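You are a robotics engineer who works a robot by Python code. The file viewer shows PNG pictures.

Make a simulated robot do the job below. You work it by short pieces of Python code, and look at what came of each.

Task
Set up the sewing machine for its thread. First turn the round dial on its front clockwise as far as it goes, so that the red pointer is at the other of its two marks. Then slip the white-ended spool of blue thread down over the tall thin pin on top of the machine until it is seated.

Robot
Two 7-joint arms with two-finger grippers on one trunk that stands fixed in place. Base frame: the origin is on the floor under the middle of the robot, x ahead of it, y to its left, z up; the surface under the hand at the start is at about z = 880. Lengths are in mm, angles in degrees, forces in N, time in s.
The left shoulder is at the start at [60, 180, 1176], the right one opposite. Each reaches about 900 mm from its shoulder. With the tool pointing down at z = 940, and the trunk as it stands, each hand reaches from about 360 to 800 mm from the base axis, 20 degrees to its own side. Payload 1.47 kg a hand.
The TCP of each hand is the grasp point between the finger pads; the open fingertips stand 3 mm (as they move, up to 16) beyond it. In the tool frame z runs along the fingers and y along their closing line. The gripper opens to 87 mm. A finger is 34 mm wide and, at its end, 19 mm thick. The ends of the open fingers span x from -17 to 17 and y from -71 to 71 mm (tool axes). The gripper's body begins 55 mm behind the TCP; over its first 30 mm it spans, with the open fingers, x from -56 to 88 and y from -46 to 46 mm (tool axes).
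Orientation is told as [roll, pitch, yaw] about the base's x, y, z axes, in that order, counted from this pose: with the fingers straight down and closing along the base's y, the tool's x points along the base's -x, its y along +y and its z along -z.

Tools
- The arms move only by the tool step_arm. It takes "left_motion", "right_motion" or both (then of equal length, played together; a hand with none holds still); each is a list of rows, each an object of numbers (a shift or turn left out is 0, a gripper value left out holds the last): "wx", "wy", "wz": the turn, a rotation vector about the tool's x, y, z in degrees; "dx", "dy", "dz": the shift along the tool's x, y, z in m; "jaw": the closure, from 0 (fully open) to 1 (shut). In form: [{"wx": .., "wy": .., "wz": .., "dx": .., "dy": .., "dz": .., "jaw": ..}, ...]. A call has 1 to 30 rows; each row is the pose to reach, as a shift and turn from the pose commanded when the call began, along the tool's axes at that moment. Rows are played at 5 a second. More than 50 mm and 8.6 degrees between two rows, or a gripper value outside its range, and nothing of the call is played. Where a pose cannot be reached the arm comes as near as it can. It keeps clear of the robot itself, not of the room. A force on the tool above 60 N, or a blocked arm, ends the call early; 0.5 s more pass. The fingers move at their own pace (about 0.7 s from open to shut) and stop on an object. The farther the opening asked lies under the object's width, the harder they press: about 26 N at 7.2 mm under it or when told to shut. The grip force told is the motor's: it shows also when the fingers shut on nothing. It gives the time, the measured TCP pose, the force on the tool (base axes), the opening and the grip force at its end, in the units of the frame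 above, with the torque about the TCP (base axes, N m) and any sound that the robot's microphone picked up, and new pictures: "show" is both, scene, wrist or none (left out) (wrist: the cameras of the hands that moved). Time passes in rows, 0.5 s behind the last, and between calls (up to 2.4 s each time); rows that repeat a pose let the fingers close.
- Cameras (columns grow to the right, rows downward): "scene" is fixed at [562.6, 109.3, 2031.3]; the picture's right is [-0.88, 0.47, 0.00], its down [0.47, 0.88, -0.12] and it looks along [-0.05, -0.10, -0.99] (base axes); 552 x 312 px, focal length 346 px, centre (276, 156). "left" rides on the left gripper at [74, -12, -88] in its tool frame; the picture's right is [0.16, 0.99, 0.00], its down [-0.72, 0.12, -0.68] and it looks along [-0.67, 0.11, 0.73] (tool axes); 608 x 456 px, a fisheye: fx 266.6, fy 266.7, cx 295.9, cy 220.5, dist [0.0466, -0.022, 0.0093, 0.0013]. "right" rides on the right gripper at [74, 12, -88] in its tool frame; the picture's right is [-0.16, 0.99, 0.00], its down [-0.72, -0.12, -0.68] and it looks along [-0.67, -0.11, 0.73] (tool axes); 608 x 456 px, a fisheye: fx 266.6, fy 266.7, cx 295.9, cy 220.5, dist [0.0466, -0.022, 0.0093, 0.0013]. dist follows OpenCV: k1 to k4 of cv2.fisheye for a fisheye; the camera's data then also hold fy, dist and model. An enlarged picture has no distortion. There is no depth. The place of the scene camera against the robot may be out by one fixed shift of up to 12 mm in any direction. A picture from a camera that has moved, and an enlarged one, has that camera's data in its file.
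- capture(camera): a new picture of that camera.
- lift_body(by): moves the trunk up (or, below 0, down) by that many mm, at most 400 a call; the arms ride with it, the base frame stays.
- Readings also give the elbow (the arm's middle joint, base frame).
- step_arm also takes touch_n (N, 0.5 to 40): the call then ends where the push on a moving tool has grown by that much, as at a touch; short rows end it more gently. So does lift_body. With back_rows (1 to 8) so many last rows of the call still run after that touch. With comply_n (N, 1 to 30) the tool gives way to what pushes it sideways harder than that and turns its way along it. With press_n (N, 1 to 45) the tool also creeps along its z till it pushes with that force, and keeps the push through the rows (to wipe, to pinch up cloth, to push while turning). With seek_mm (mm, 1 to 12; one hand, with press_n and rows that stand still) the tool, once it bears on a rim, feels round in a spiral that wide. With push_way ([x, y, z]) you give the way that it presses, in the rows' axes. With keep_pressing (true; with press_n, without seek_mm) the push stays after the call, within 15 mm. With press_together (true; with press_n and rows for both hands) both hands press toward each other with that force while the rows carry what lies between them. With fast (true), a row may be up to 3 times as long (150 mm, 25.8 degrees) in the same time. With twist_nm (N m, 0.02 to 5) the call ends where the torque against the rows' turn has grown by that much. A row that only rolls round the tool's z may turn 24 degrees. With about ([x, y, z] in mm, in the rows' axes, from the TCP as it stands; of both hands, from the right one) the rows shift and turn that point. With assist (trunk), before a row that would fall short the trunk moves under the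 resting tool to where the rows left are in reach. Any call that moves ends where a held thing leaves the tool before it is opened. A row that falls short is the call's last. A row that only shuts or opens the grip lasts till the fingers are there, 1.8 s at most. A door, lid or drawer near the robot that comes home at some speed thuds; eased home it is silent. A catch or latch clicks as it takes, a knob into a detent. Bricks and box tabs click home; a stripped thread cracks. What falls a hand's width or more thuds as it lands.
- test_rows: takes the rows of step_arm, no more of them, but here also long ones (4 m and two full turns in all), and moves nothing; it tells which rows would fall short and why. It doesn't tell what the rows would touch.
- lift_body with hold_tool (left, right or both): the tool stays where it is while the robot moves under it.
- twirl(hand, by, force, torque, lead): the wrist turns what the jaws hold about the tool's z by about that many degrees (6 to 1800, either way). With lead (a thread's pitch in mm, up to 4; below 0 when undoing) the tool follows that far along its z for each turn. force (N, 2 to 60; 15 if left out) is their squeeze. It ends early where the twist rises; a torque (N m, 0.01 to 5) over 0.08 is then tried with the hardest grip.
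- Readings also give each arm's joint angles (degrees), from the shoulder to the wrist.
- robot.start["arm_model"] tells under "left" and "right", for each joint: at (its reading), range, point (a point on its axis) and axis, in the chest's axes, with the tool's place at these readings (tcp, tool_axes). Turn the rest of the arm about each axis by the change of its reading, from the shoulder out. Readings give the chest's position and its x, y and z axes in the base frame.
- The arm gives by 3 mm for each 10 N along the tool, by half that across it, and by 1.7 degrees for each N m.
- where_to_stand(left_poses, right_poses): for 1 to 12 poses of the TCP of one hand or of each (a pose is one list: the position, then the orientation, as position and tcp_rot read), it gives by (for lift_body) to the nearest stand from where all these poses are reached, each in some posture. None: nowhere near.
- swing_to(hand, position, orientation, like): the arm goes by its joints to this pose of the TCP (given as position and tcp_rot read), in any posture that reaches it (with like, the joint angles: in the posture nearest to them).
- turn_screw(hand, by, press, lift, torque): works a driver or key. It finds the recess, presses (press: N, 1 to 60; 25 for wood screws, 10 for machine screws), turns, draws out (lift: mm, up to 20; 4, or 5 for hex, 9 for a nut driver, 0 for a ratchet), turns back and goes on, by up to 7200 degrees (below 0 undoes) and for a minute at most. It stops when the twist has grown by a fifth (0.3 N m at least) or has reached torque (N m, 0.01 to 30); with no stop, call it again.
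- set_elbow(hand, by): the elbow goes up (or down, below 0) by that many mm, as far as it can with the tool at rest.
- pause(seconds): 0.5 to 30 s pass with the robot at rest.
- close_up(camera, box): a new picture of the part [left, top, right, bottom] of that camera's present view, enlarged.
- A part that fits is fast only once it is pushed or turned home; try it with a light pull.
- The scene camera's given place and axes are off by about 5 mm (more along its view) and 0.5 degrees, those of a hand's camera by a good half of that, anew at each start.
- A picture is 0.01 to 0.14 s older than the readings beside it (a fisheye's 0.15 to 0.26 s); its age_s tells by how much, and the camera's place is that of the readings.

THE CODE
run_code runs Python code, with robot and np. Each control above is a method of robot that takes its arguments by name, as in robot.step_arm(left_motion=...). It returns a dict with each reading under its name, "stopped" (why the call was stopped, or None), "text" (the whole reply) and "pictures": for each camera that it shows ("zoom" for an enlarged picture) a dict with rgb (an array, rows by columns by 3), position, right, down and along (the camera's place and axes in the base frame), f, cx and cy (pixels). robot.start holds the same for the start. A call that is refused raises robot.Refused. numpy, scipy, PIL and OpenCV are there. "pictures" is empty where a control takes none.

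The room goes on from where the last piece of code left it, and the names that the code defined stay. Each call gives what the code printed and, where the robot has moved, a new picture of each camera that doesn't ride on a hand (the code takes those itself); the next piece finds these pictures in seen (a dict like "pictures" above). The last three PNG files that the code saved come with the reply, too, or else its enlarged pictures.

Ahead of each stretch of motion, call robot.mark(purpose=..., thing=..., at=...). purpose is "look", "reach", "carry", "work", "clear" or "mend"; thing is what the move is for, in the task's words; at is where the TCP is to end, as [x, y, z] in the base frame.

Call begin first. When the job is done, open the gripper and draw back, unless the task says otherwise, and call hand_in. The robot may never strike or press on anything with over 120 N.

Request:
begin()

```text
The code runs in /workdir/runs/start0.
clock: 0.0
left_position: [452.5, 104.9, 1446.0]
left_tcp_rot: [0.0, 0.0, -0.1]
left_contact_force: [-0.2, 0.8, 1.3]
left_torque: [0.01, 0.01, 0.0]
left_finger_gap: 86.9
left_grasp_force: 0.0
left_joint angles: [-34.0, 13.6, -5.1, 71.9, -16.8, 103.9, 26.3]
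left_elbow: [161.3, 236.2, 1520.5]
right_position: [422.7, -194.3, 1458.8]
right_tcp_rot: [0.1, 0.1, 0.0]
right_contact_force: [-1.1, 1.2, 0.4]
right_torque: [-0.03, -0.02, -0.01]
right_finger_gap: 86.8
right_grasp_force: 0.1
right_joint angles: [7.1, 5.4, 33.0, 75.8, -21.9, 107.6, 20.8]
right_elbow: [127.1, -289.7, 1521.1]
trunk travel left (down, up): [-175.0, 55.0]
chest position: [29.8, -0.7, 1175.8]
chest axes: [[1.0, 0.0004, 0.0], [-0.0004, 1.0, 0.0], [0.0, 0.0, 1.0]]
at 0 s; pictures: scene
```

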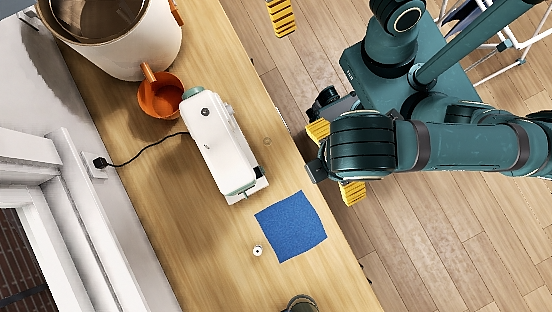

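```python
from PIL import Image
import json
print({k:v for k,v in robot.start.items() if k not in('pictures',)})
p=robot.start['pictures']['scene']
print({k:v for k,v in p.items() if k!='rgb'})
def save(p,name,s=1):
    im=Image.fromarray(np.asarray(p['rgb']).astype(np.uint8))
    if s!=1: im=im.resize((int(im.width*s),int(im.height*s)),Image.LANCZOS)
    im.save(name)
z=robot.close_up(camera='scene',box=[160,70,300,220]); print(z['text']); Z1=z['pictures']['zoom']; save(Z1,'z1.png')
L0=robot.capture(camera='left')['pictures']['left']; save(L0,'l.png',1.5)
R0=robot.capture(camera='right')['pictures']['right']; save(R0,'r.png',1.5)
for q in (Z1,L0,R0): print({k:v for k,v in q.items() if k!='rgb'},q['rgb'].shape)
```

```text
{'stopped': None, 'text': 'clock: 0.0\nleft_position: [452.5, 104.9, 1446.0]\nleft_tcp_rot: [0.0, 0.0, -0.1]\nleft_contact_force: [-0.2, 0.8, 1.3]\nleft_torque: [0.01, 0.01, 0.0]\nleft_finger_gap: 86.9\nleft_grasp_force: 0.0\nleft_joint angles: [-34.0, 13.6, -5.1, 71.9, -16.8, 103.9, 26.3]\nleft_elbow: [161.3, 236.2, 1520.5]\nright_position: [422.7, -194.3, 1458.8]\nright_tcp_rot: [0.1, 0.1, 0.0]\nright_contact_force: [-1.1, 1.2, 0.4]\nright_torque: [-0.03, -0.02, -0.01]\nright_finger_gap: 86.8\nright_grasp_force: 0.1\nright_joint angles: [7.1, 5.4, 33.0, 75.8, -21.9, 107.6, 20.8]\nright_elbow: [127.1, -289.7, 1521.1]\ntrunk travel left (down, up): [-175.0, 55.0]\nchest position: [29.8, -0.7, 1175.8]\nchest axes: [[1.0, 0.0004, 0.0], [-0.0004, 1.0, 0.0], [0.0, 0.0, 1.0]]', 'clock': 0.0, 'left_position': [452.5, 104.9, 1446.0], 'left_tcp_rot': [0.0, 0.0, -0.1], 'left_contact_force': [-0.2, 0.8, 1.3], 'left_torque': [0.01, 0.01, 0.0], 'left_finger_gap': 86.9, 'left_grasp_force': 0.0, 'left_joint angles': [-34.0, 13.6, -5.1, 71.9, -16.8, 103.9, 26.3], 'left_elbow':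 [161.3, 236.2, 1520.5], 'right_position': [422.7, -194.3, 1458.8], 'right_tcp_rot': [0.1, 0.1, 0.0], 'right_contact_force': [-1.1, 1.2, 0.4], 'right_torque': [-0.03, -0.02, -0.01], 'right_finger_gap': 86.8, 'right_grasp_force': 0.1, 'right_joint angles': [7.1, 5.4, 33.0, 75.8, -21.9, 107.6, 20.8], 'right_elbow': [127.1, -289.7, 1521.1], 'trunk travel left (down, up)': [-175.0, 55.0], 'chest position': [29.8, -0.7, 1175.8], 'chest axes': [[1.0, 0.0004, 0.0], [-0.0004, 1.0, 0.0], [0.0, 0.0, 1.0]], 'arm_model': {'left': {'at': [-34.02, 13.64, -5.09, 71.88, -16.76, 103.93, 26.27], 'range': [[-129.0, 129.0], [-84.0, 118.0], [-147.0, 147.0], [2.0, 147.0], [-164.0, 164.0], [-115.0, 115.0], [-172.0, 172.0]], 'point': [[30.0, 122.9, -155.6], [30.0, 179.7, 0.0], [51.4, 202.5, 104.6], [133.1, 236.3, 346.5], [223.8, 203.7, 407.3], [422.6, 105.6, 462.3], [422.7, 105.6, 392.3]], 'axis': [[0.0, 0.3429, 0.9394], [0.5595, 0.7786, -0.2842], [-0.1955, -0.2092, -0.9581], [0.4859, 0.828, -0.28], [-0.8705, 0.4294, -0.2408], [0.4424, 0.8968, 0.0], [-0.0001, 0.0, 1.0]], 'slides': [False, False, False, False, False, False, False], 'tcp': [422.7, 105.6, 269.9], 'tool_axes': [[-1.0, -0.0003, -0.0001], [-0.0003, 1.0, 0.0], [0.0001, 0.0, -1.0]]}, 'right': {'at': [7.07, 5.41, 33.01, 75.8, -21.91, 107.56, 20.82], 'range': [[-129.0, 129.0], [-84.0, 118.0], [-147.0, 147.0], [2.0, 147.0], [-164.0, 164.0], [-115.0, 115.0], [-172.0, 172.0]], 'point': [[30.0, -122.9, -155.6], [30.0, -179.7, 0.0], [40.2, -218.2, 101.7], [97.6, -291.5, 341.8], [188.6, -271.9, 407.5], [392.2, -194.6, 476.5], [392.2, -194.5, 406.5]], 'axis': [[0.0, 0.3429, -0.9394], [0.1231, 0.9322, 0.3403], [0.0935, -0.3523, 0.9312], [-0.435, 0.8269, 0.3565], [0.8912, 0.3386, 0.302], [-0.3554, 0.9347, 0.0009], [0.0, 0.0009, -1.0]], 'slides':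 [False, False, False, False, False, False, False], 'tcp': [392.2, -194.4, 284.1], 'tool_axes': [[-1.0, 0.0001, 0.0], [0.0001, 1.0, 0.0009], [0.0, 0.0009, -1.0]]}}}
{'position': array([ 562.6,  109.3, 2031.3]), 'right': array([-0.8834,  0.4685,  0.    ]), 'down': array([ 0.4654,  0.8776, -0.1152]), 'along': array([-0.054 , -0.1018, -0.9933]), 'f': 346.5, 'cx': 276.0, 'cy': 156.0, 'age_s': 0.051}
2.08 times; it has an f, cx and cy of its own
{'position': array([ 562.6,  109.3, 2031.3]), 'right': array([-0.8834,  0.4685,  0.    ]), 'down': array([ 0.4654,  0.8776, -0.1152]), 'along': array([-0.054 , -0.1018, -0.9933]), 'f': 720.8, 'cx': 371.7, 'cy': 178.9, 'age_s': 0.051} (312, 552, 3)
{'position': array([ 378.8,   93.6, 1534.2]), 'right': array([-1.578e-01,  9.875e-01,  7.000e-04]), 'down': array([0.7247, 0.1153, 0.6794]), 'along': array([ 0.6709,  0.1077, -0.7338]), 'f': 266.6, 'cx': 295.9, 'cy': 220.5, 'fy': 266.7, 'dist': array([ 0.0466, -0.022 ,  0.0093,  0.0013]), 'model': 'fisheye', 'age_s': 0.238} (456, 608, 3)
{'position': array([ 347.9, -181.8, 1548.7]), 'right': array([0.1593, 0.9872, 0.0016]), 'down': array([ 0.7238, -0.1179,  0.6798]), 'along': array([ 0.6713, -0.1072, -0.7334]), 'f': 266.6, 'cx': 295.9, 'cy': 220.5, 'fy': 266.7, 'dist': array([ 0.0466, -0.022 ,  0.0093,  0.0013]), 'model': 'fisheye', 'age_s': 0.182} (456, 608, 3)
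at 0 s; pictures: z1.png, l.png, r.png
```

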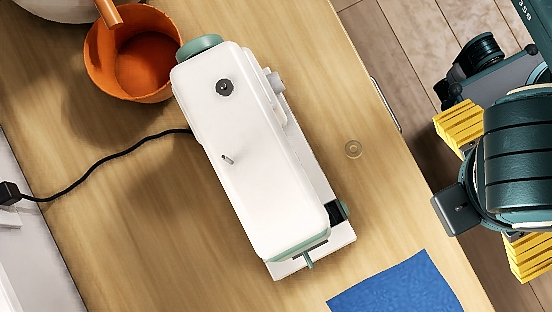

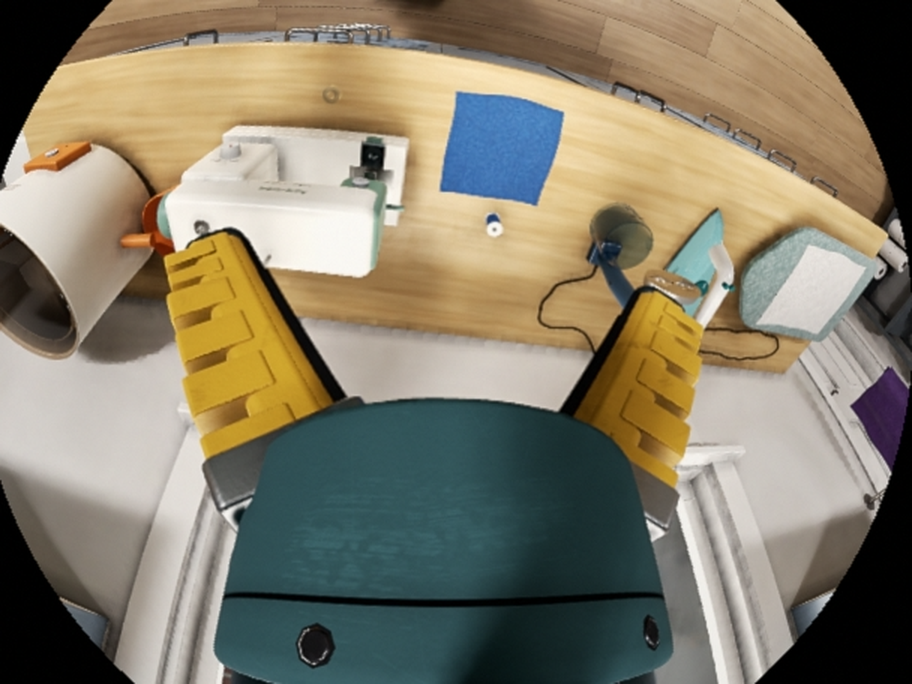

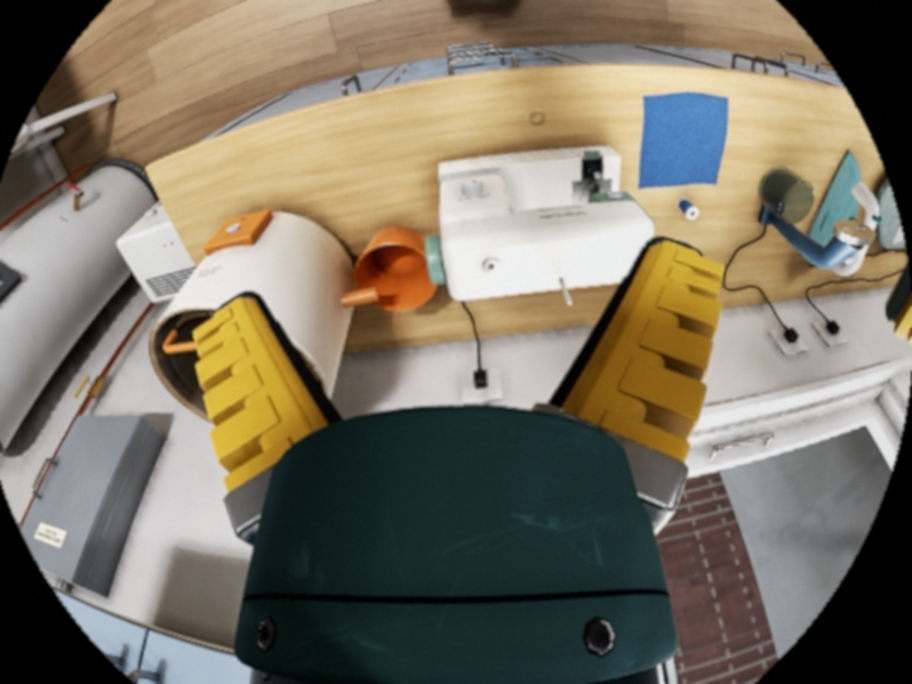

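```python
def zoom(cam,box):
    r=robot.close_up(camera=cam,box=[int(b) for b in box]); return r['pictures']['zoom']
def meta(q): return {k:v for k,v in q.items() if k!='rgb'}
ZLd=zoom('left',[115,75,195,135]); save(ZLd,'a.png',1.5)
ZRd=zoom('right',[280,95,360,155]); save(ZRd,'b.png',1.5)
ZSd=zoom('scene',[170,85,262,137]); save(ZSd,'c.png',2)
for q in (ZLd,ZRd,ZSd): print(meta(q),q['rgb'].shape)
```

```text
{'position': array([ 378.8,   93.6, 1534.2]), 'right': array([-1.578e-01,  9.875e-01,  7.000e-04]), 'down': array([0.7247, 0.1153, 0.6794]), 'along': array([ 0.6709,  0.1077, -0.7338]), 'f': 1274.8, 'cx': 1127.9, 'cy': 977.5, 'age_s': 0.238} (608, 608, 3)
{'position': array([ 347.9, -181.8, 1548.7]), 'right': array([0.1593, 0.9872, 0.0016]), 'down': array([ 0.7238, -0.1179,  0.6798]), 'along': array([ 0.6713, -0.1072, -0.7334]), 'f': 1865.8, 'cx': 119.0, 'cy': 1015.8, 'age_s': 0.182} (608, 608, 3)
{'position': array([ 562.6,  109.3, 2031.3]), 'right': array([-0.8834,  0.4685,  0.    ]), 'down': array([ 0.4654,  0.8776, -0.1152]), 'along': array([-0.054 , -0.1018, -0.9933]), 'f': 2079.2, 'cx': 636.0, 'cy': 426.0, 'age_s': 0.051} (312, 552, 3)
at 0 s; pictures: a.png, b.png, c.png
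```

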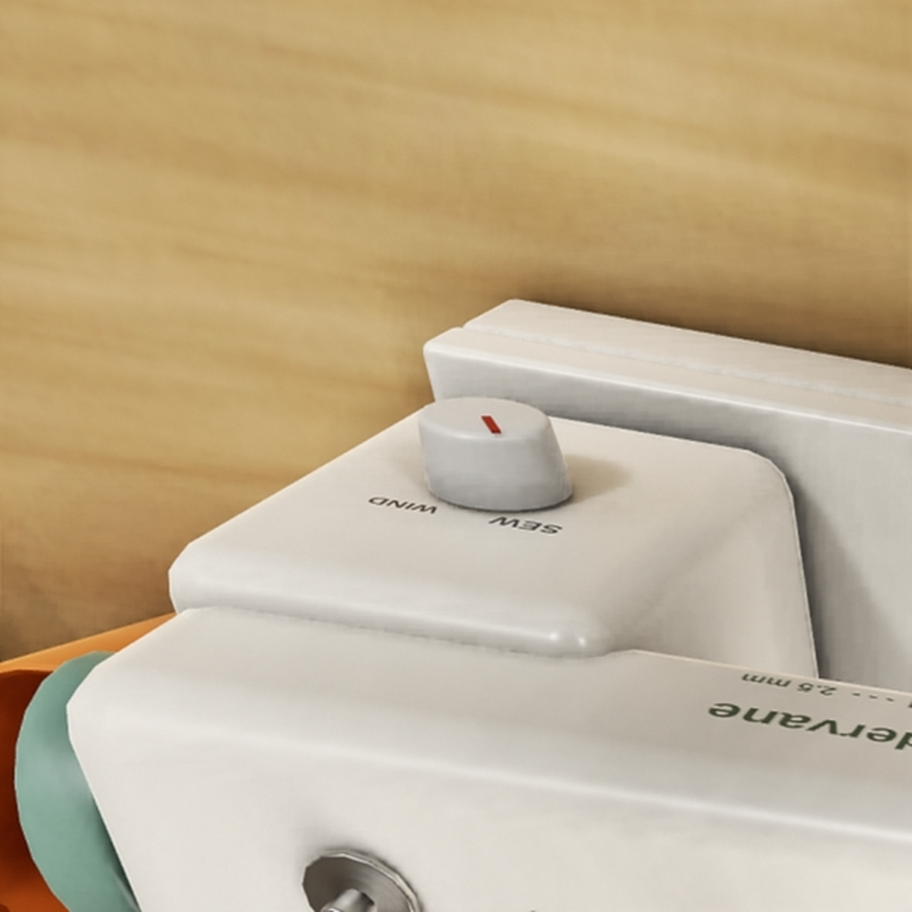

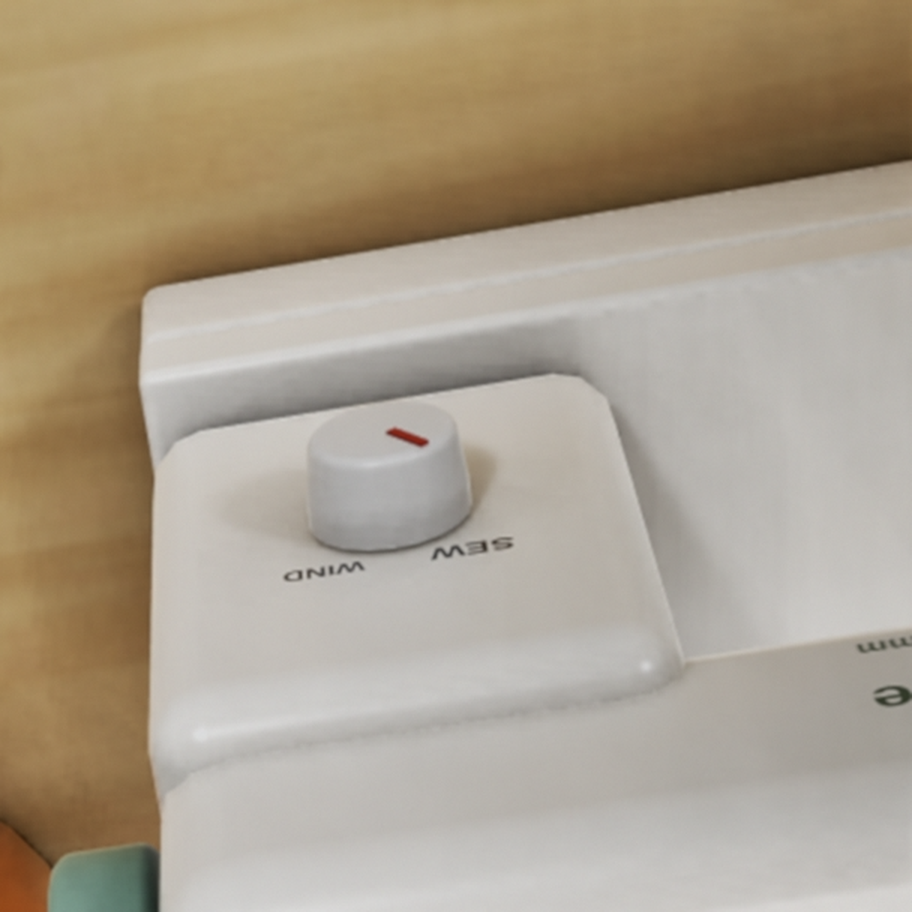

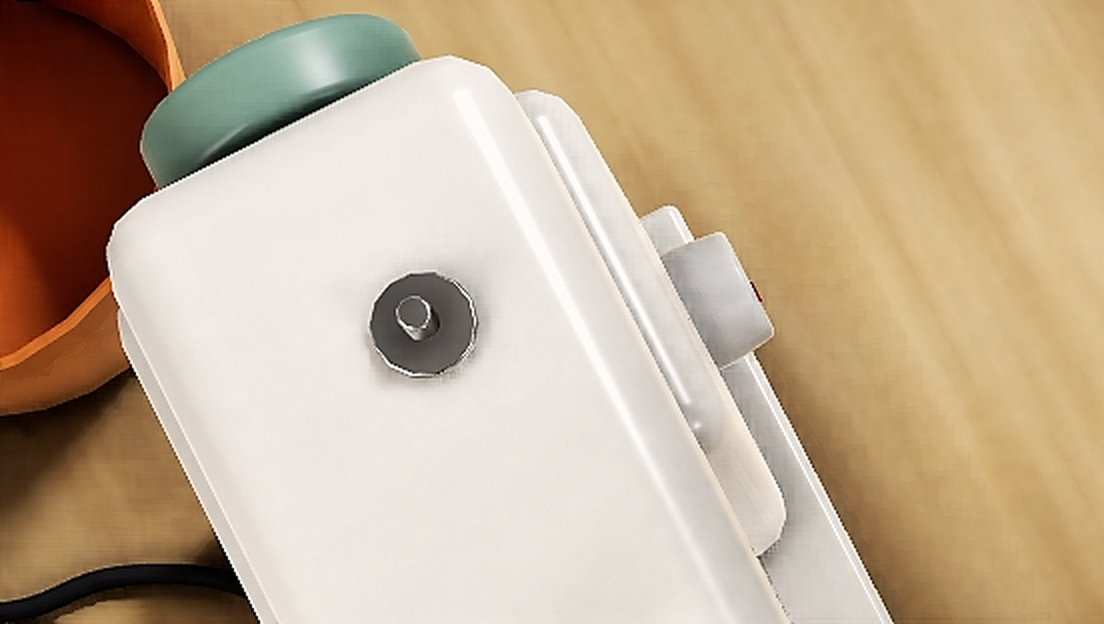

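```python
import cv2
from scipy.spatial.transform import Rotation as Rot
np.set_printoptions(precision=2,suppress=True)
def Rc(p):
    M=np.array([p['right'],p['down'],p['along']],float).T
    u,s,vt=np.linalg.svd(M); return u@vt
def ray(p,u,v):
    if p.get('model')=='fisheye':
        K=np.array([[p['f'],0,p['cx']],[0,p['fy'],p['cy']],[0,0,1.]])
        x,y=cv2.fisheye.undistortPoints(np.array([[[u,v]]],float),K,np.array(p['dist'],float))[0,0]
    else: x,y=(u-p['cx'])/p['f'],(v-p['cy'])/p['f']
    d=Rc(p)@np.array([x,y,1.]); return np.array(p['position'],float),d/np.linalg.norm(d)
def proj(p,X):
    X=np.atleast_2d(np.array(X,float)); c=(X-p['position'])@Rc(p)
    if p.get('model')=='fisheye':
        K=np.array([[p['f'],0,p['cx']],[0,p['fy'],p['cy']],[0,0,1.]])
        return cv2.fisheye.projectPoints(c[None],np.zeros(3),np.zeros(3),K,np.array(p['dist'],float))[0][0]
    return np.c_[p['f']*c[:,0]/c[:,2]+p['cx'],p['f']*c[:,1]/c[:,2]+p['cy']]
def tri(*obs):
    A=np.zeros((3,3));b=np.zeros(3);rs=[ray(*o) for o in obs]
    for o,d in rs:
        M=np.eye(3)-np.outer(d,d);A+=M;b+=M@o
    X=np.linalg.solve(A,b)
    return X,[round(float(np.linalg.norm(np.cross(X-o,d))),1) for o,d in rs]
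def onz(p,u,v,z):
    o,d=ray(p,u,v); return o+d*(z-o[2])/d[2]
print('dial face centre',tri((ZLd,485/1.5,417/1.5),(ZRd,383/1.5,434/1.5)), tri((ZLd,485/1.5,417/1.5),(ZRd,383/1.5,434/1.5),(ZSd,749/2,283/2)))
print('ptr in',tri((ZLd,486/1.5,416/1.5),(ZRd,390/1.5,431/1.5)))
print('ptr out',tri((ZLd,497/1.5,433/1.5),(ZRd,427/1.5,443/1.5)))
print('SEW',tri((ZLd,525/1.5,525/1.5),(ZRd,472/1.5,548/1.5)))
print('WIND',tri((ZLd,403/1.5,505/1.5),(ZRd,324/1.5,572/1.5)))
print('base corner bottom',tri((ZLd,514/1.5,299/1.5),(ZRd,149/1.5,289/1.5)))
print('base corner top',tri((ZLd,426/1.5,347/1.5),(ZRd,141/1.5,381/1.5)))
ZLs=zoom('left',[299,120,359,180]); save(ZLs,'a.png',1.5)
ZRs=zoom('right',[429,110,489,170]); save(ZRs,'b.png',1.5)
ZSs=zoom('scene',[212,225,304,277]); save(ZSs,'c.png',2)
```

```text
dial face centre (array([ 555.55, -175.63, 1021.58]), [3.9, 3.9]) (array([ 555.57, -177.2 , 1022.27]), [4.7, 3.8, 3.2])
ptr in (array([ 554.54, -174.3 , 1023.48]), [3.8, 3.8])
ptr out (array([ 554.66, -167.96, 1032.32]), [3.5, 3.5])
SEW (array([ 571.82, -161.89, 1041.43]), [3.5, 3.5])
WIND (array([ 571.79, -189.66, 1041.58]), [3.7, 3.7])
base corner bottom (array([ 562.81, -222.27,  901.08]), [4.4, 4.4])
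base corner top (array([ 564.26, -223.91,  950.85]), [4.3, 4.3])
at 0 s; pictures: a.png, b.png, c.png
```

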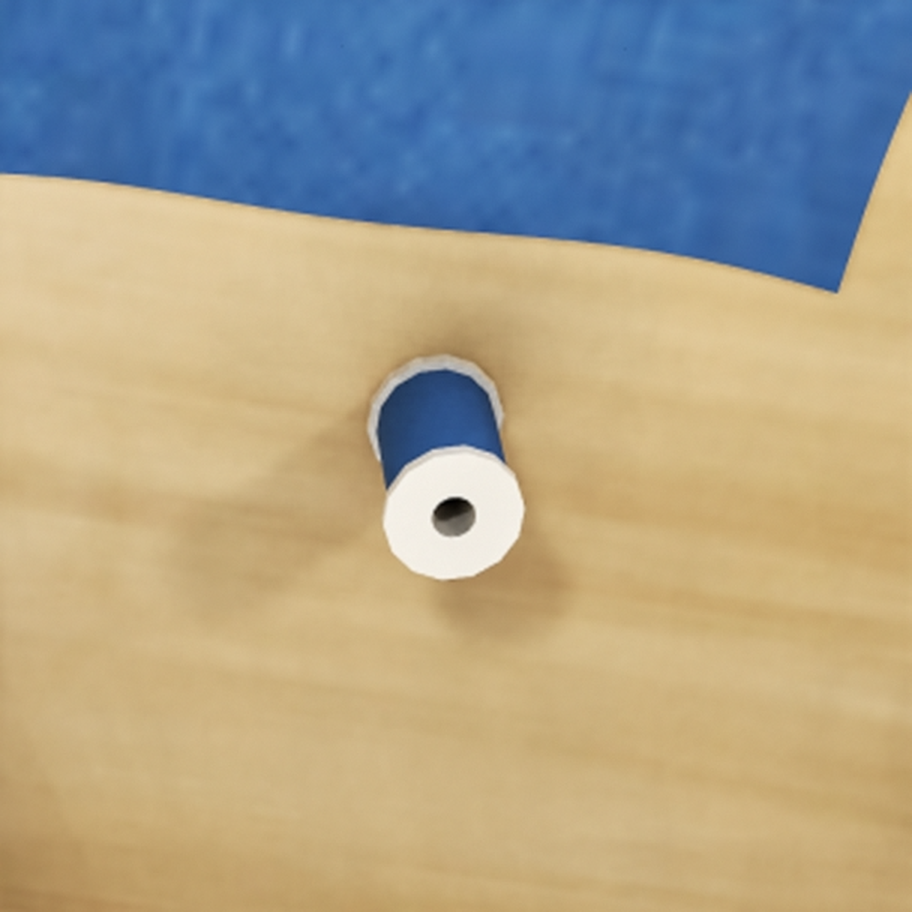

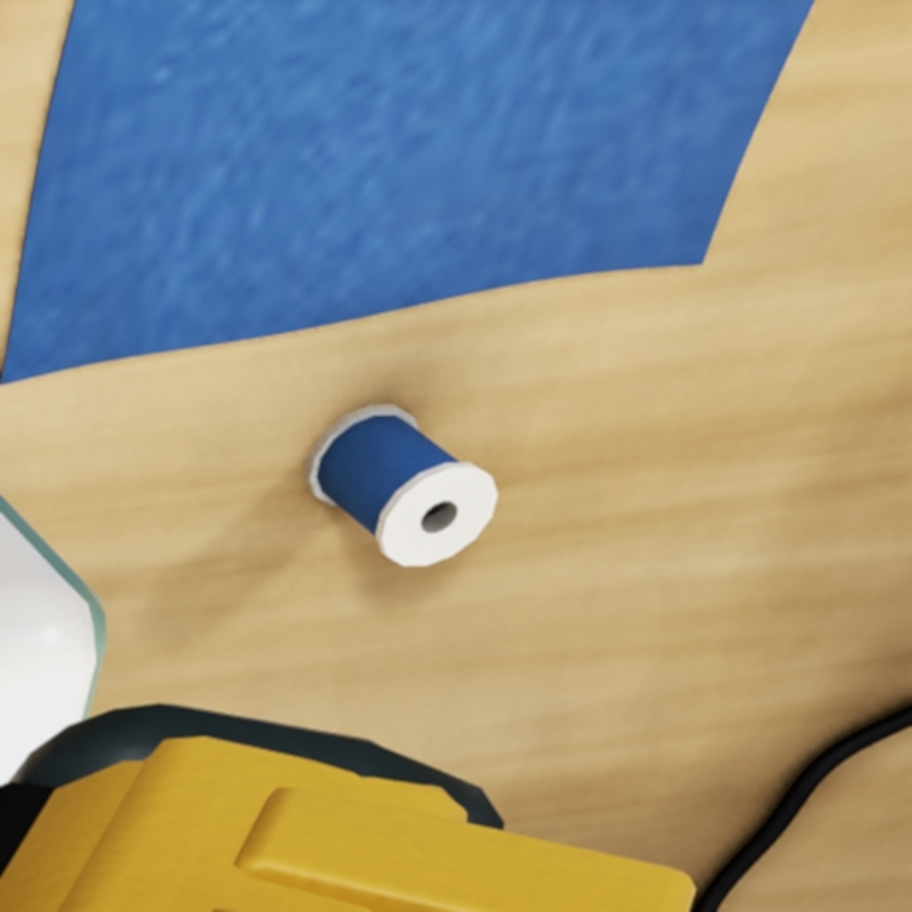

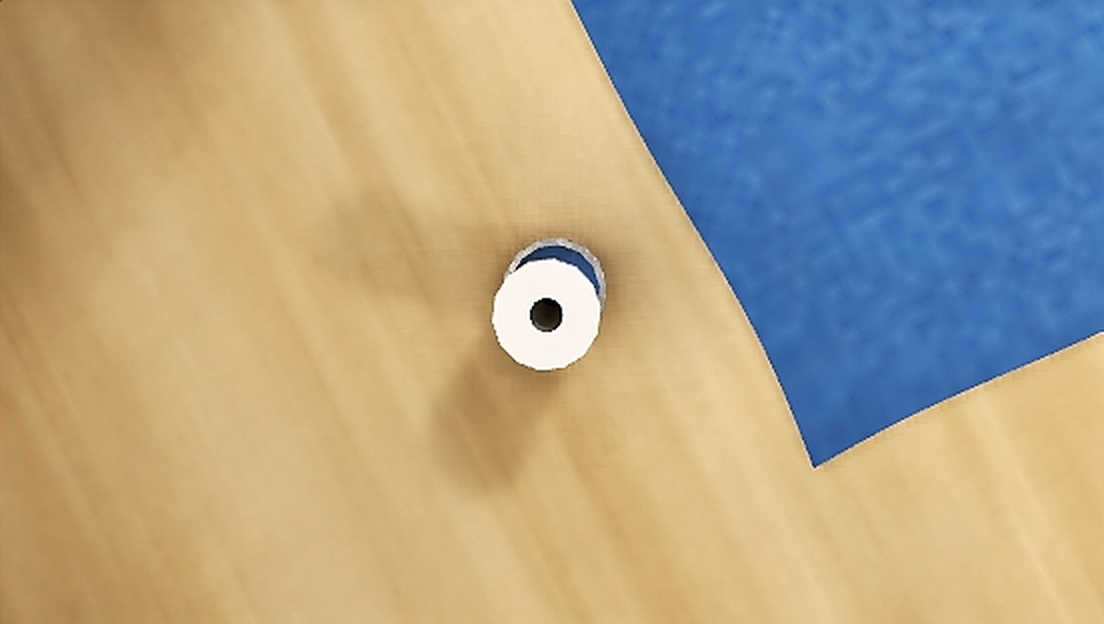

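```python
print('spool top',tri((ZLs,454/1.5,516.5/1.5),(ZRs,439/1.5,517/1.5)),tri((ZLs,454/1.5,516.5/1.5),(ZRs,439/1.5,517/1.5),(ZSs,546/2,315/2)))
print('cloth corner',tri((ZLs,838/1.5,292/1.5),(ZRs,703/1.5,264/1.5)),tri((ZLs,838/1.5,292/1.5),(ZRs,703/1.5,264/1.5),(ZSs,814/2,467/2)))
ZLp=zoom('left',[120,125,200,205]); save(ZLp,'a.png',1.5)
ZRp=zoom('right',[312,145,392,225]); save(ZRp,'b.png',1.5)
ZSp=zoom('scene',[162,103,254,155]); save(ZSp,'c.png',2)
```

```text
spool top (array([686.56, 229.72, 936.78]), [3.4, 3.4]) (array([691.06, 232.55, 929.96]), [4.3, 3.0, 1.7])
cloth corner (array([646.94, 300.87, 898.48]), [3.3, 3.3]) (array([651.13, 305.02, 890.6 ]), [4.2, 3.0, 1.4])
at 0 s; pictures: a.png, b.png, c.png
```

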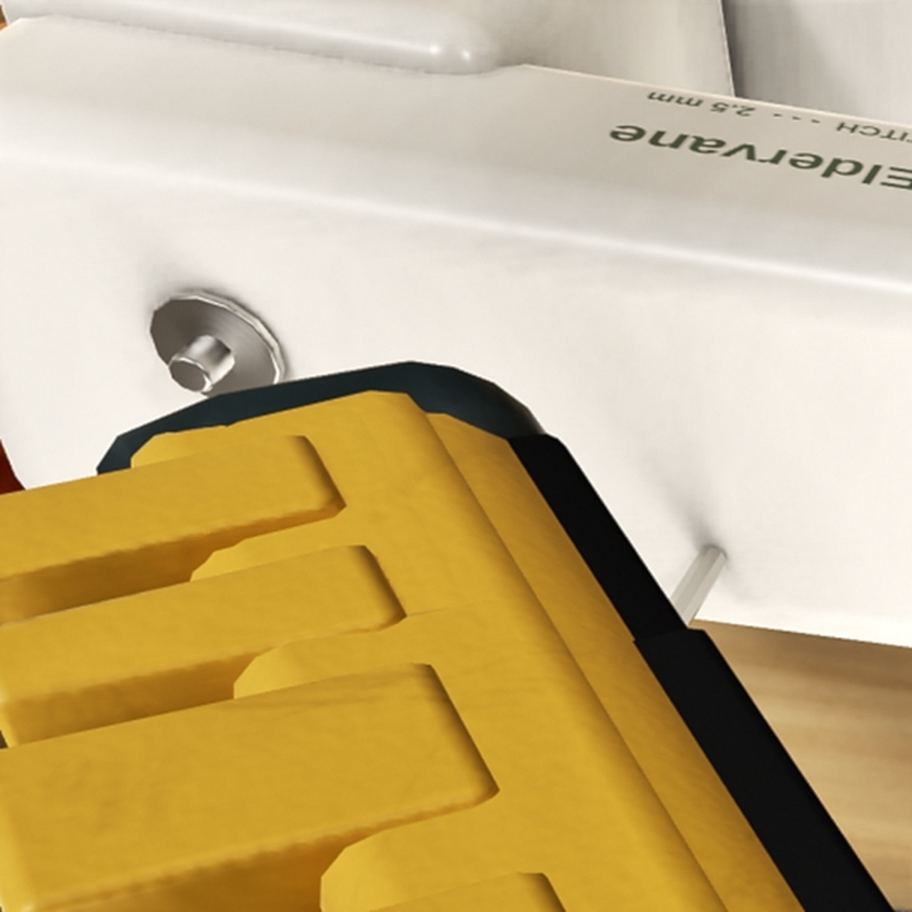

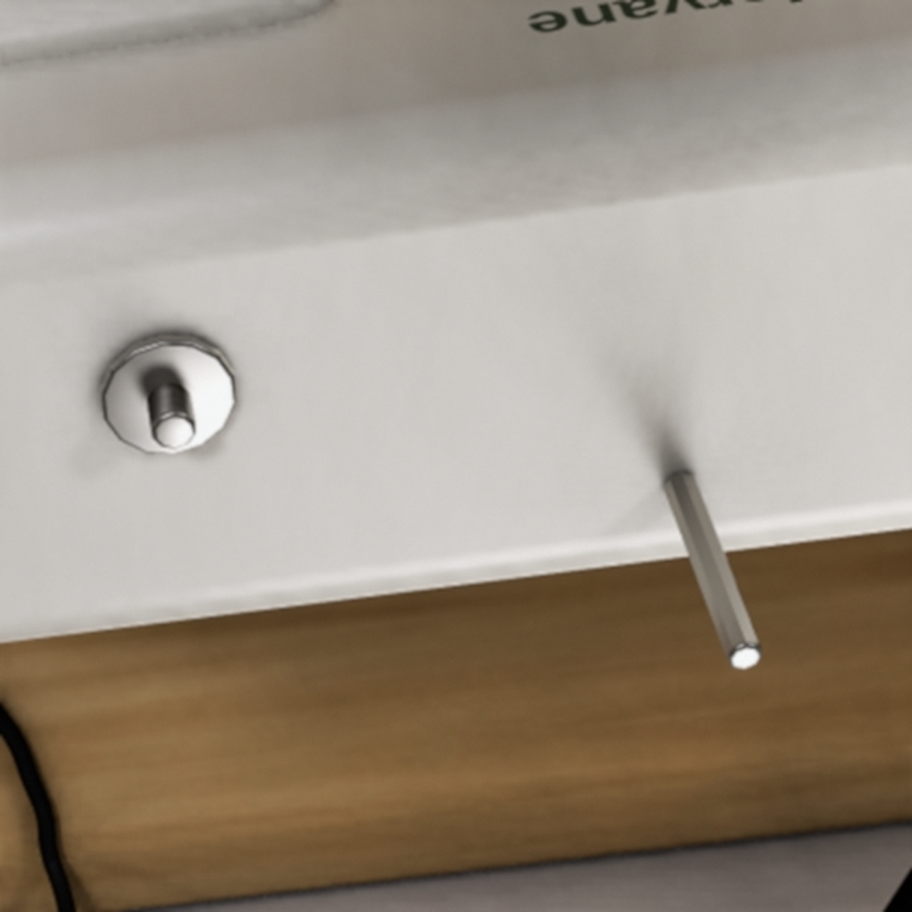

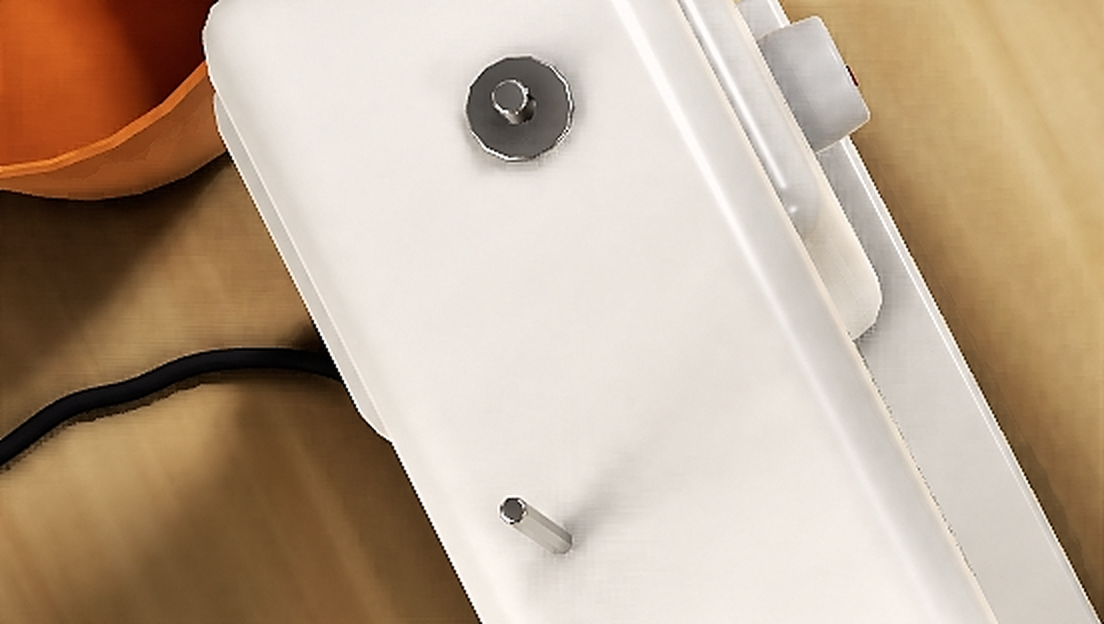

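```python
from scipy.optimize import least_squares
OBS=[]  # name, cam, pic, u, v, sigma(px)
def add(name,cam,p,u,v,s=1.0,sig=1.0): OBS.append((name,cam,meta(p),(u+.5)/s-.5,(v+.5)/s-.5,sig))
add('ptr_in','left',ZLd,486,416,1.5);add('ptr_in','right',ZRd,390,431,1.5)
add('ptr_out','left',ZLd,497,433,1.5);add('ptr_out','right',ZRd,427,443,1.5)
add('dial','left',ZLd,485,417,1.5,1.5);add('dial','right',ZRd,383,434,1.5,1.5);add('dial','scene',ZSd,748,284,2,1.5)
add('SEW','left',ZLd,525,525,1.5);add('SEW','right',ZRd,472,548,1.5)
add('WIND','left',ZLd,403,505,1.5);add('WIND','right',ZRd,324,572,1.5)
add('spool','left',ZLs,454,516.5,1.5);add('spool','right',ZRs,439,517,1.5);add('spool','scene',ZSs,546,315,2)
add('cloth','left',ZLs,838,292,1.5);add('cloth','right',ZRs,703,264,1.5);add('cloth','scene',ZSs,814,467,2)
add('wtop','left',ZLp,188,374,1.5);add('wtop','right',ZRp,174,432,1.5);add('wtop','scene',ZSp,510,96,2)
add('pinbase','left',ZLp,711,556,1.5,2);add('pinbase','right',ZRp,679,481,1.5,2);add('pinbase','scene',ZSp,560,542,2,1.5)
add('pintop','right',ZRp,745,657,1.5);add('pintop','scene',ZSp,513,510,2)
def corr(p,c):
    q=dict(p); R=Rc(p); q['position']=np.array(p['position'])+R@c[:3]
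    R2=R@Rot.from_rotvec(np.radians(c[3:6])).as_matrix(); q['right'],q['down'],q['along']=R2.T; return q
CAMS=['scene','left','right']
SIG={'scene':np.array([7,7,9,.4,.4,.4]),'left':np.array([2,2,3,.3,.3,.3]),'right':np.array([2,2,3,.3,.3,.3])}
def BA(extra=None,verbose=True):
    global CC,PT
    names=sorted({o[0] for o in OBS})
    x0=np.concatenate([np.zeros(18)]+[tri(*[(o[2],o[3],o[4]) for o in OBS if o[0]==n])[0] for n in names])
    def unpack(x): return {c:x[6*i:6*i+6] for i,c in enumerate(CAMS)},{n:x[18+3*i:21+3*i] for i,n in enumerate(names)}
    def res(x):
        C,P=unpack(x); r=[C[c]/SIG[c] for c in CAMS]
        for n,c,p,u,v,s in OBS:
            d=np.linalg.norm(P[n]-p['position'])
            s2=np.sqrt(s*s+(p['f']*0.0006)**2+(p['f']*0.2/d)**2)
            r.append((proj(corr(p,C[c]),P[n])[0]-[u,v])/s2)
        if extra: r.append(np.array(extra(P)))
        return np.concatenate(r)
    s=least_squares(res,x0); CC,PT=unpack(s.x)
    cov=np.linalg.inv(s.jac.T@s.jac); sdC,sdP=unpack(np.sqrt(np.diag(cov)))
    if verbose:
        print('cost',s.cost,len(s.fun))
        for c in CAMS: print(c,CC[c],sdC[c])
        for n in names: print(n,PT[n],sdP[n])
        for o,r in zip(OBS,s.fun[18:18+2*len(OBS)].reshape(-1,2)):
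            if abs(r).max()>2: print('big',o[0],o[1],r)
ex=lambda P:[*(P['pintop'][:2]-P['pinbase'][:2])/0.3,(P['cloth'][2]-881)/5,(P['SEW'][2]-P['WIND'][2])/.5]
BA(ex)
ZSm=zoom('scene',[150,70,290,220]); save(ZSm,'c.png',2)
ZLm=zoom('left',[100,60,290,200]); save(ZLm,'a.png',1.5)
ZRm=zoom('right',[270,80,450,220]); save(ZRm,'b.png',1.5)
```

```text
cost 3.1689224868370807 72
scene [ 0.05  1.52  6.85 -0.16 -0.04 -0.17] [4.34 4.07 4.67 0.24 0.25 0.24]
left [ 0.52  0.96  0.66 -0.26  0.13 -0.12] [1.84 1.73 2.37 0.22 0.22 0.19]
right [-0.86 -0.65 -0.8   0.25 -0.24  0.03] [1.86 1.72 2.45 0.23 0.2  0.19]
SEW [ 576.04 -164.42 1031.76] [3.07 2.35 4.21]
WIND [ 576.08 -192.76 1031.76] [3.09 2.42 4.22]
cloth [654.45 308.96 881.63] [3.67 3.82 4.54]
dial [ 559.35 -178.41 1011.8 ] [3.06 2.44 4.55]
pinbase [ 661.65  -79.86 1129.47] [3.1  2.19 3.26]
pintop [ 661.68  -79.83 1179.48] [3.1  2.18 2.89]
ptr_in [ 558.42 -177.1  1013.5 ] [3.06 2.41 4.43]
ptr_out [ 558.52 -170.58 1022.55] [3.03 2.38 4.33]
spool [694.76 235.79 921.58] [3.72 3.46 4.44]
wtop [ 626.47 -169.07 1143.01] [3.06 2.22 3.41]
at 0 s; pictures: c.png, a.png, b.png
```

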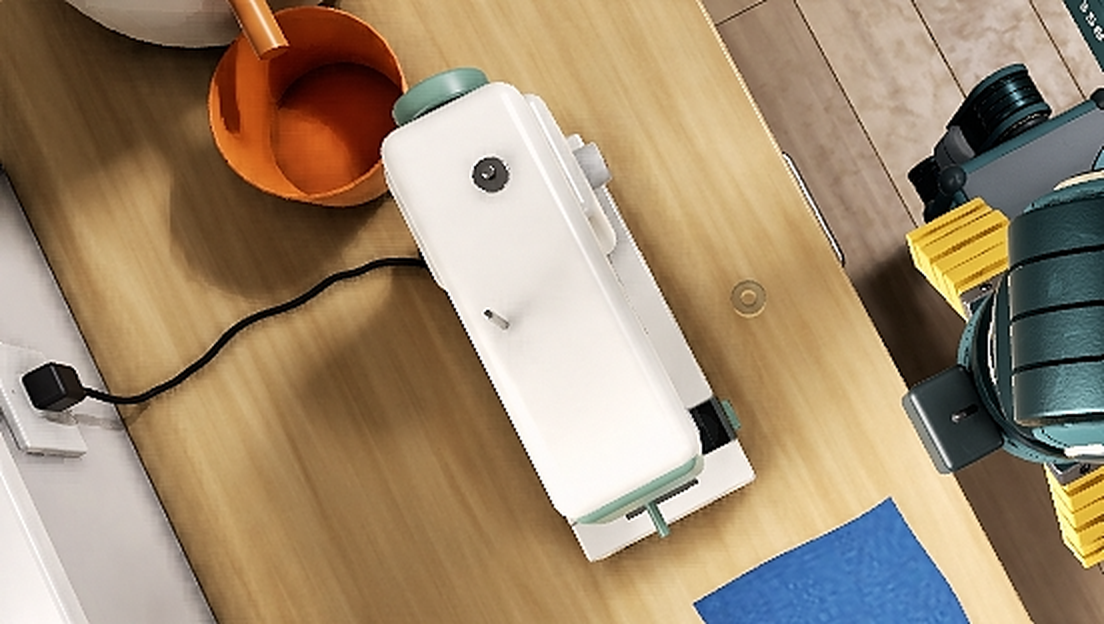

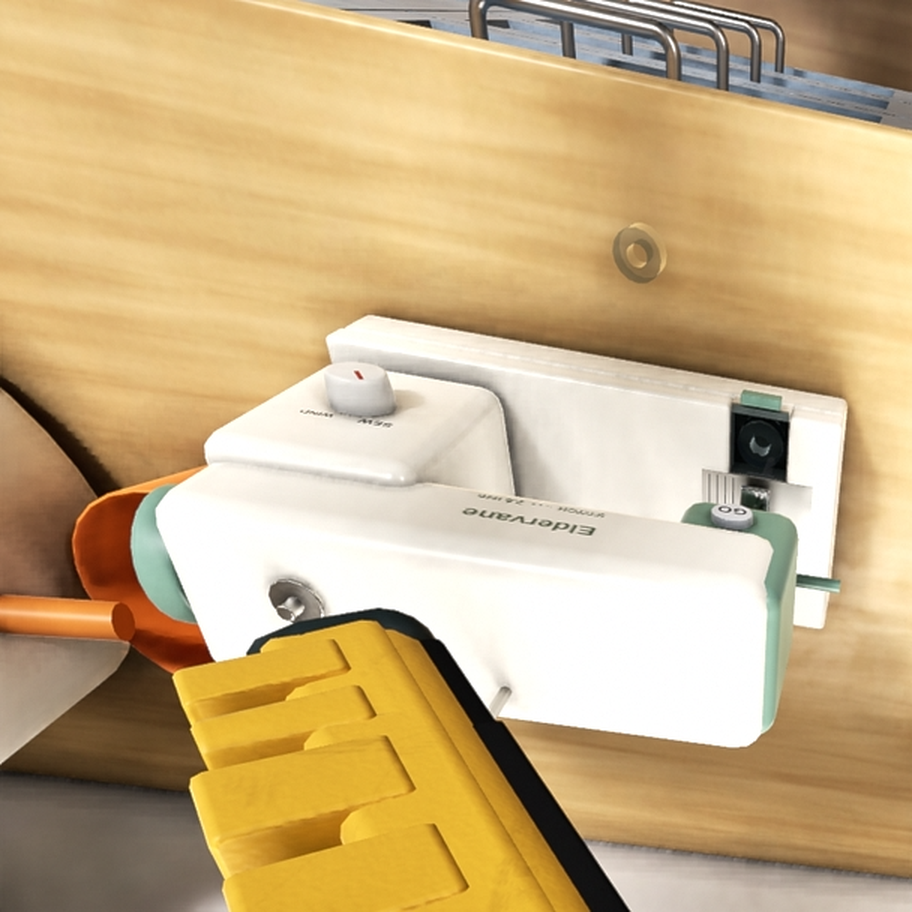

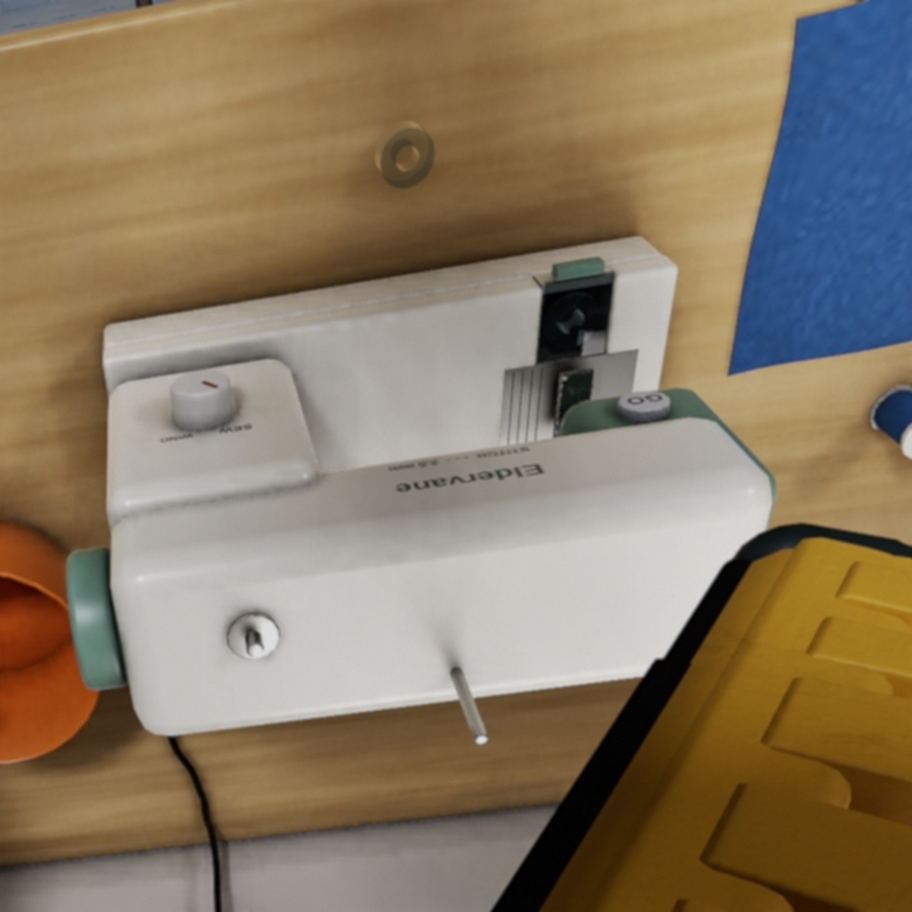

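```python
def C(p,c): return corr(meta(p),CC[c])
def px(u,v,s): return (u+.5)/s-.5,(v+.5)/s-.5
a=onz(C(ZLm,'left'),*px(368,315,1.5),882);b=onz(C(ZLm,'left'),*px(838,396,1.5),882);print(a,b,np.degrees(np.arctan2(-(b-a)[0],(b-a)[1])))
a=onz(C(ZRm,'right'),*px(108,325,1.5),882);b=onz(C(ZRm,'right'),*px(638,236,1.5),882);print(a,b,np.degrees(np.arctan2(-(b-a)[0],(b-a)[1])))
a=onz(C(ZRm,'right'),*px(165,735,1.5),1125);b=onz(C(ZRm,'right'),*px(640,678,1.5),1125);print(a,b,np.degrees(np.arctan2(-(b-a)[0],(b-a)[1])))
a=onz(C(ZSp,'scene'),*px(850,140,2),935);b=onz(C(ZSp,'scene'),*px(1098,620,2),935);print(a,b,np.degrees(np.arctan2(-(b-a)[0],(b-a)[1])))
print('edge',onz(C(ZSm,'scene'),*px(700,0,2),880),onz(C(ZSm,'scene'),*px(1030,620,2),880))
print('bobbin',onz(C(ZSm,'scene'),*px(748,298,2),885))
print('dial ends',onz(C(ZSd,'scene'),*px(721,231,2),1012),onz(C(ZSd,'scene'),*px(776,335,2),1012))
def Rtool(rpy): return Rot.from_euler('xyz',rpy,degrees=True).as_matrix()@np.diag([-1.,1,-1])
def rpy(R): return Rot.from_matrix(R@np.diag([-1.,1,-1])).as_euler('xyz',degrees=True)
def Rv(v): return Rot.from_rotvec(np.radians(np.array(v,float))).as_matrix()
CMD={h:(np.array(robot.start[h+'_position']),Rtool(robot.start[h+'_tcp_rot'])) for h in('left','right')}
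def mkrows(h,poses,base=None):
    p0,R0_=base or CMD[h]; rows=[]
    for p,R,j in poses:
        d=R0_.T@(np.array(p)-p0)/1000; w=np.degrees(Rot.from_matrix(R0_.T@R).as_rotvec())
        r=dict(dx=d[0],dy=d[1],dz=d[2],wx=w[0],wy=w[1],wz=w[2]); 
        if j is not None: r['jaw']=j
        rows.append({k:float(v) for k,v in r.items()})
    return rows
def slerp(Ra,Rb,t): return Ra@Rot.from_rotvec(t*Rot.from_matrix(Ra.T@Rb).as_rotvec()).as_matrix()
def bez(P,t):
    P=[np.array(p,float) for p in P]
    while len(P)>1: P=[a+(b-a)*t for a,b in zip(P,P[1:])]
    return P[0]
def ease(t): return 0.35*t+0.65*(3*t*t-2*t**3)
def path(P,Ra,Rb,n,j0=None,j1=None,rend=1.0):
    ts=np.linspace(0,1,400); pts=np.array([bez(P,t) for t in ts]); s=np.r_[0,np.cumsum(np.linalg.norm(np.diff(pts,axis=0),axis=1))]; s/=s[-1]
    out=[]
    for i in range(1,n+1):
        e=ease(i/n); out.append((bez(P,np.interp(e,s,ts)),slerp(Ra,Rb,ease(min(1,i/n/rend))),None if j1 is None else j0+(j1-j0)*e))
    return out
def steps(h,poses,base=None):
    p,R=base or CMD[h]; o=[]
    for q,Q,_ in poses:
        o.append((np.linalg.norm(q-p),np.degrees(Rot.from_matrix(R.T@Q).magnitude()))); p,R=q,Q
    return np.array(o).max(0)
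def Rdial(phi): return Rv([phi,0,0])@Rtool([0,-90,0])
for phi in(-125,-36,40):
    p0,Ra=CMD['right']
    ps=path([p0,[430,-190,1200],[420,-180,1030],[490,-178.4,1012]],Ra,Rdial(phi),20,0,.4)
    ps+=[(np.array([556,-178.4,1012]),Rdial(phi+k),None) for k in(0,20,40,60,80,100)]
    print(phi,robot.test_rows(right_motion=mkrows('right',ps))['text'])
```

```text
[ 568.93 -229.91  882.  ] [568.29  62.81 882.  ] 0.12400540706214244
[ 568.92 -226.18  882.  ] [569.59  68.25 882.  ] -0.13039346114178782
[ 680.6  -215.41 1125.  ] [ 682.9     5.43 1125.  ] -0.5968806655427141
[ 566.27 -182.03  935.  ] [566.96 -36.43 935.  ] -0.2728923874817476
edge [ 427.09 -299.83  880.  ] [429.71 266.75 880.  ]
bobbin [507.18 -61.2  885.  ]
dial ends [ 558.89 -193.55 1012.  ] [ 558.78 -163.59 1012.  ]
-125 right hand would fall short: row 12, 13, 14, 15, 16, 17, 18, 19, 20, 21, 22, 23, 24, 25, 26 (row 12: joint 4 at its end (1 is at the shoulder); short by 27.0 mm and 9.0 degrees; another posture of the arm reaches the last pose; with assist the robot looks for a place from which the rows are in reach)
-36 right hand would fall short: row 11, 12, 13, 14, 15, 16, 17, 18, 19, 20, 21, 22, 23, 24, 25, 26 (row 11: joint 4 at its end (1 is at the shoulder); short by 9.0 mm and 2.0 degrees; another posture of the arm reaches the last pose; with assist the robot looks for a place from which the rows are in reach)
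40 right hand would fall short: row 11, 12, 13, 14, 15, 16, 17, 18, 19, 20, 21, 22, 23, 24, 25 (row 11: joint 4 at its end (1 is at the shoulder); short by 8.0 mm and 2.0 degrees; another posture of the arm reaches the last pose; with assist the robot looks for a place from which the rows are in reach)
at 0 s; pictures: scene
```

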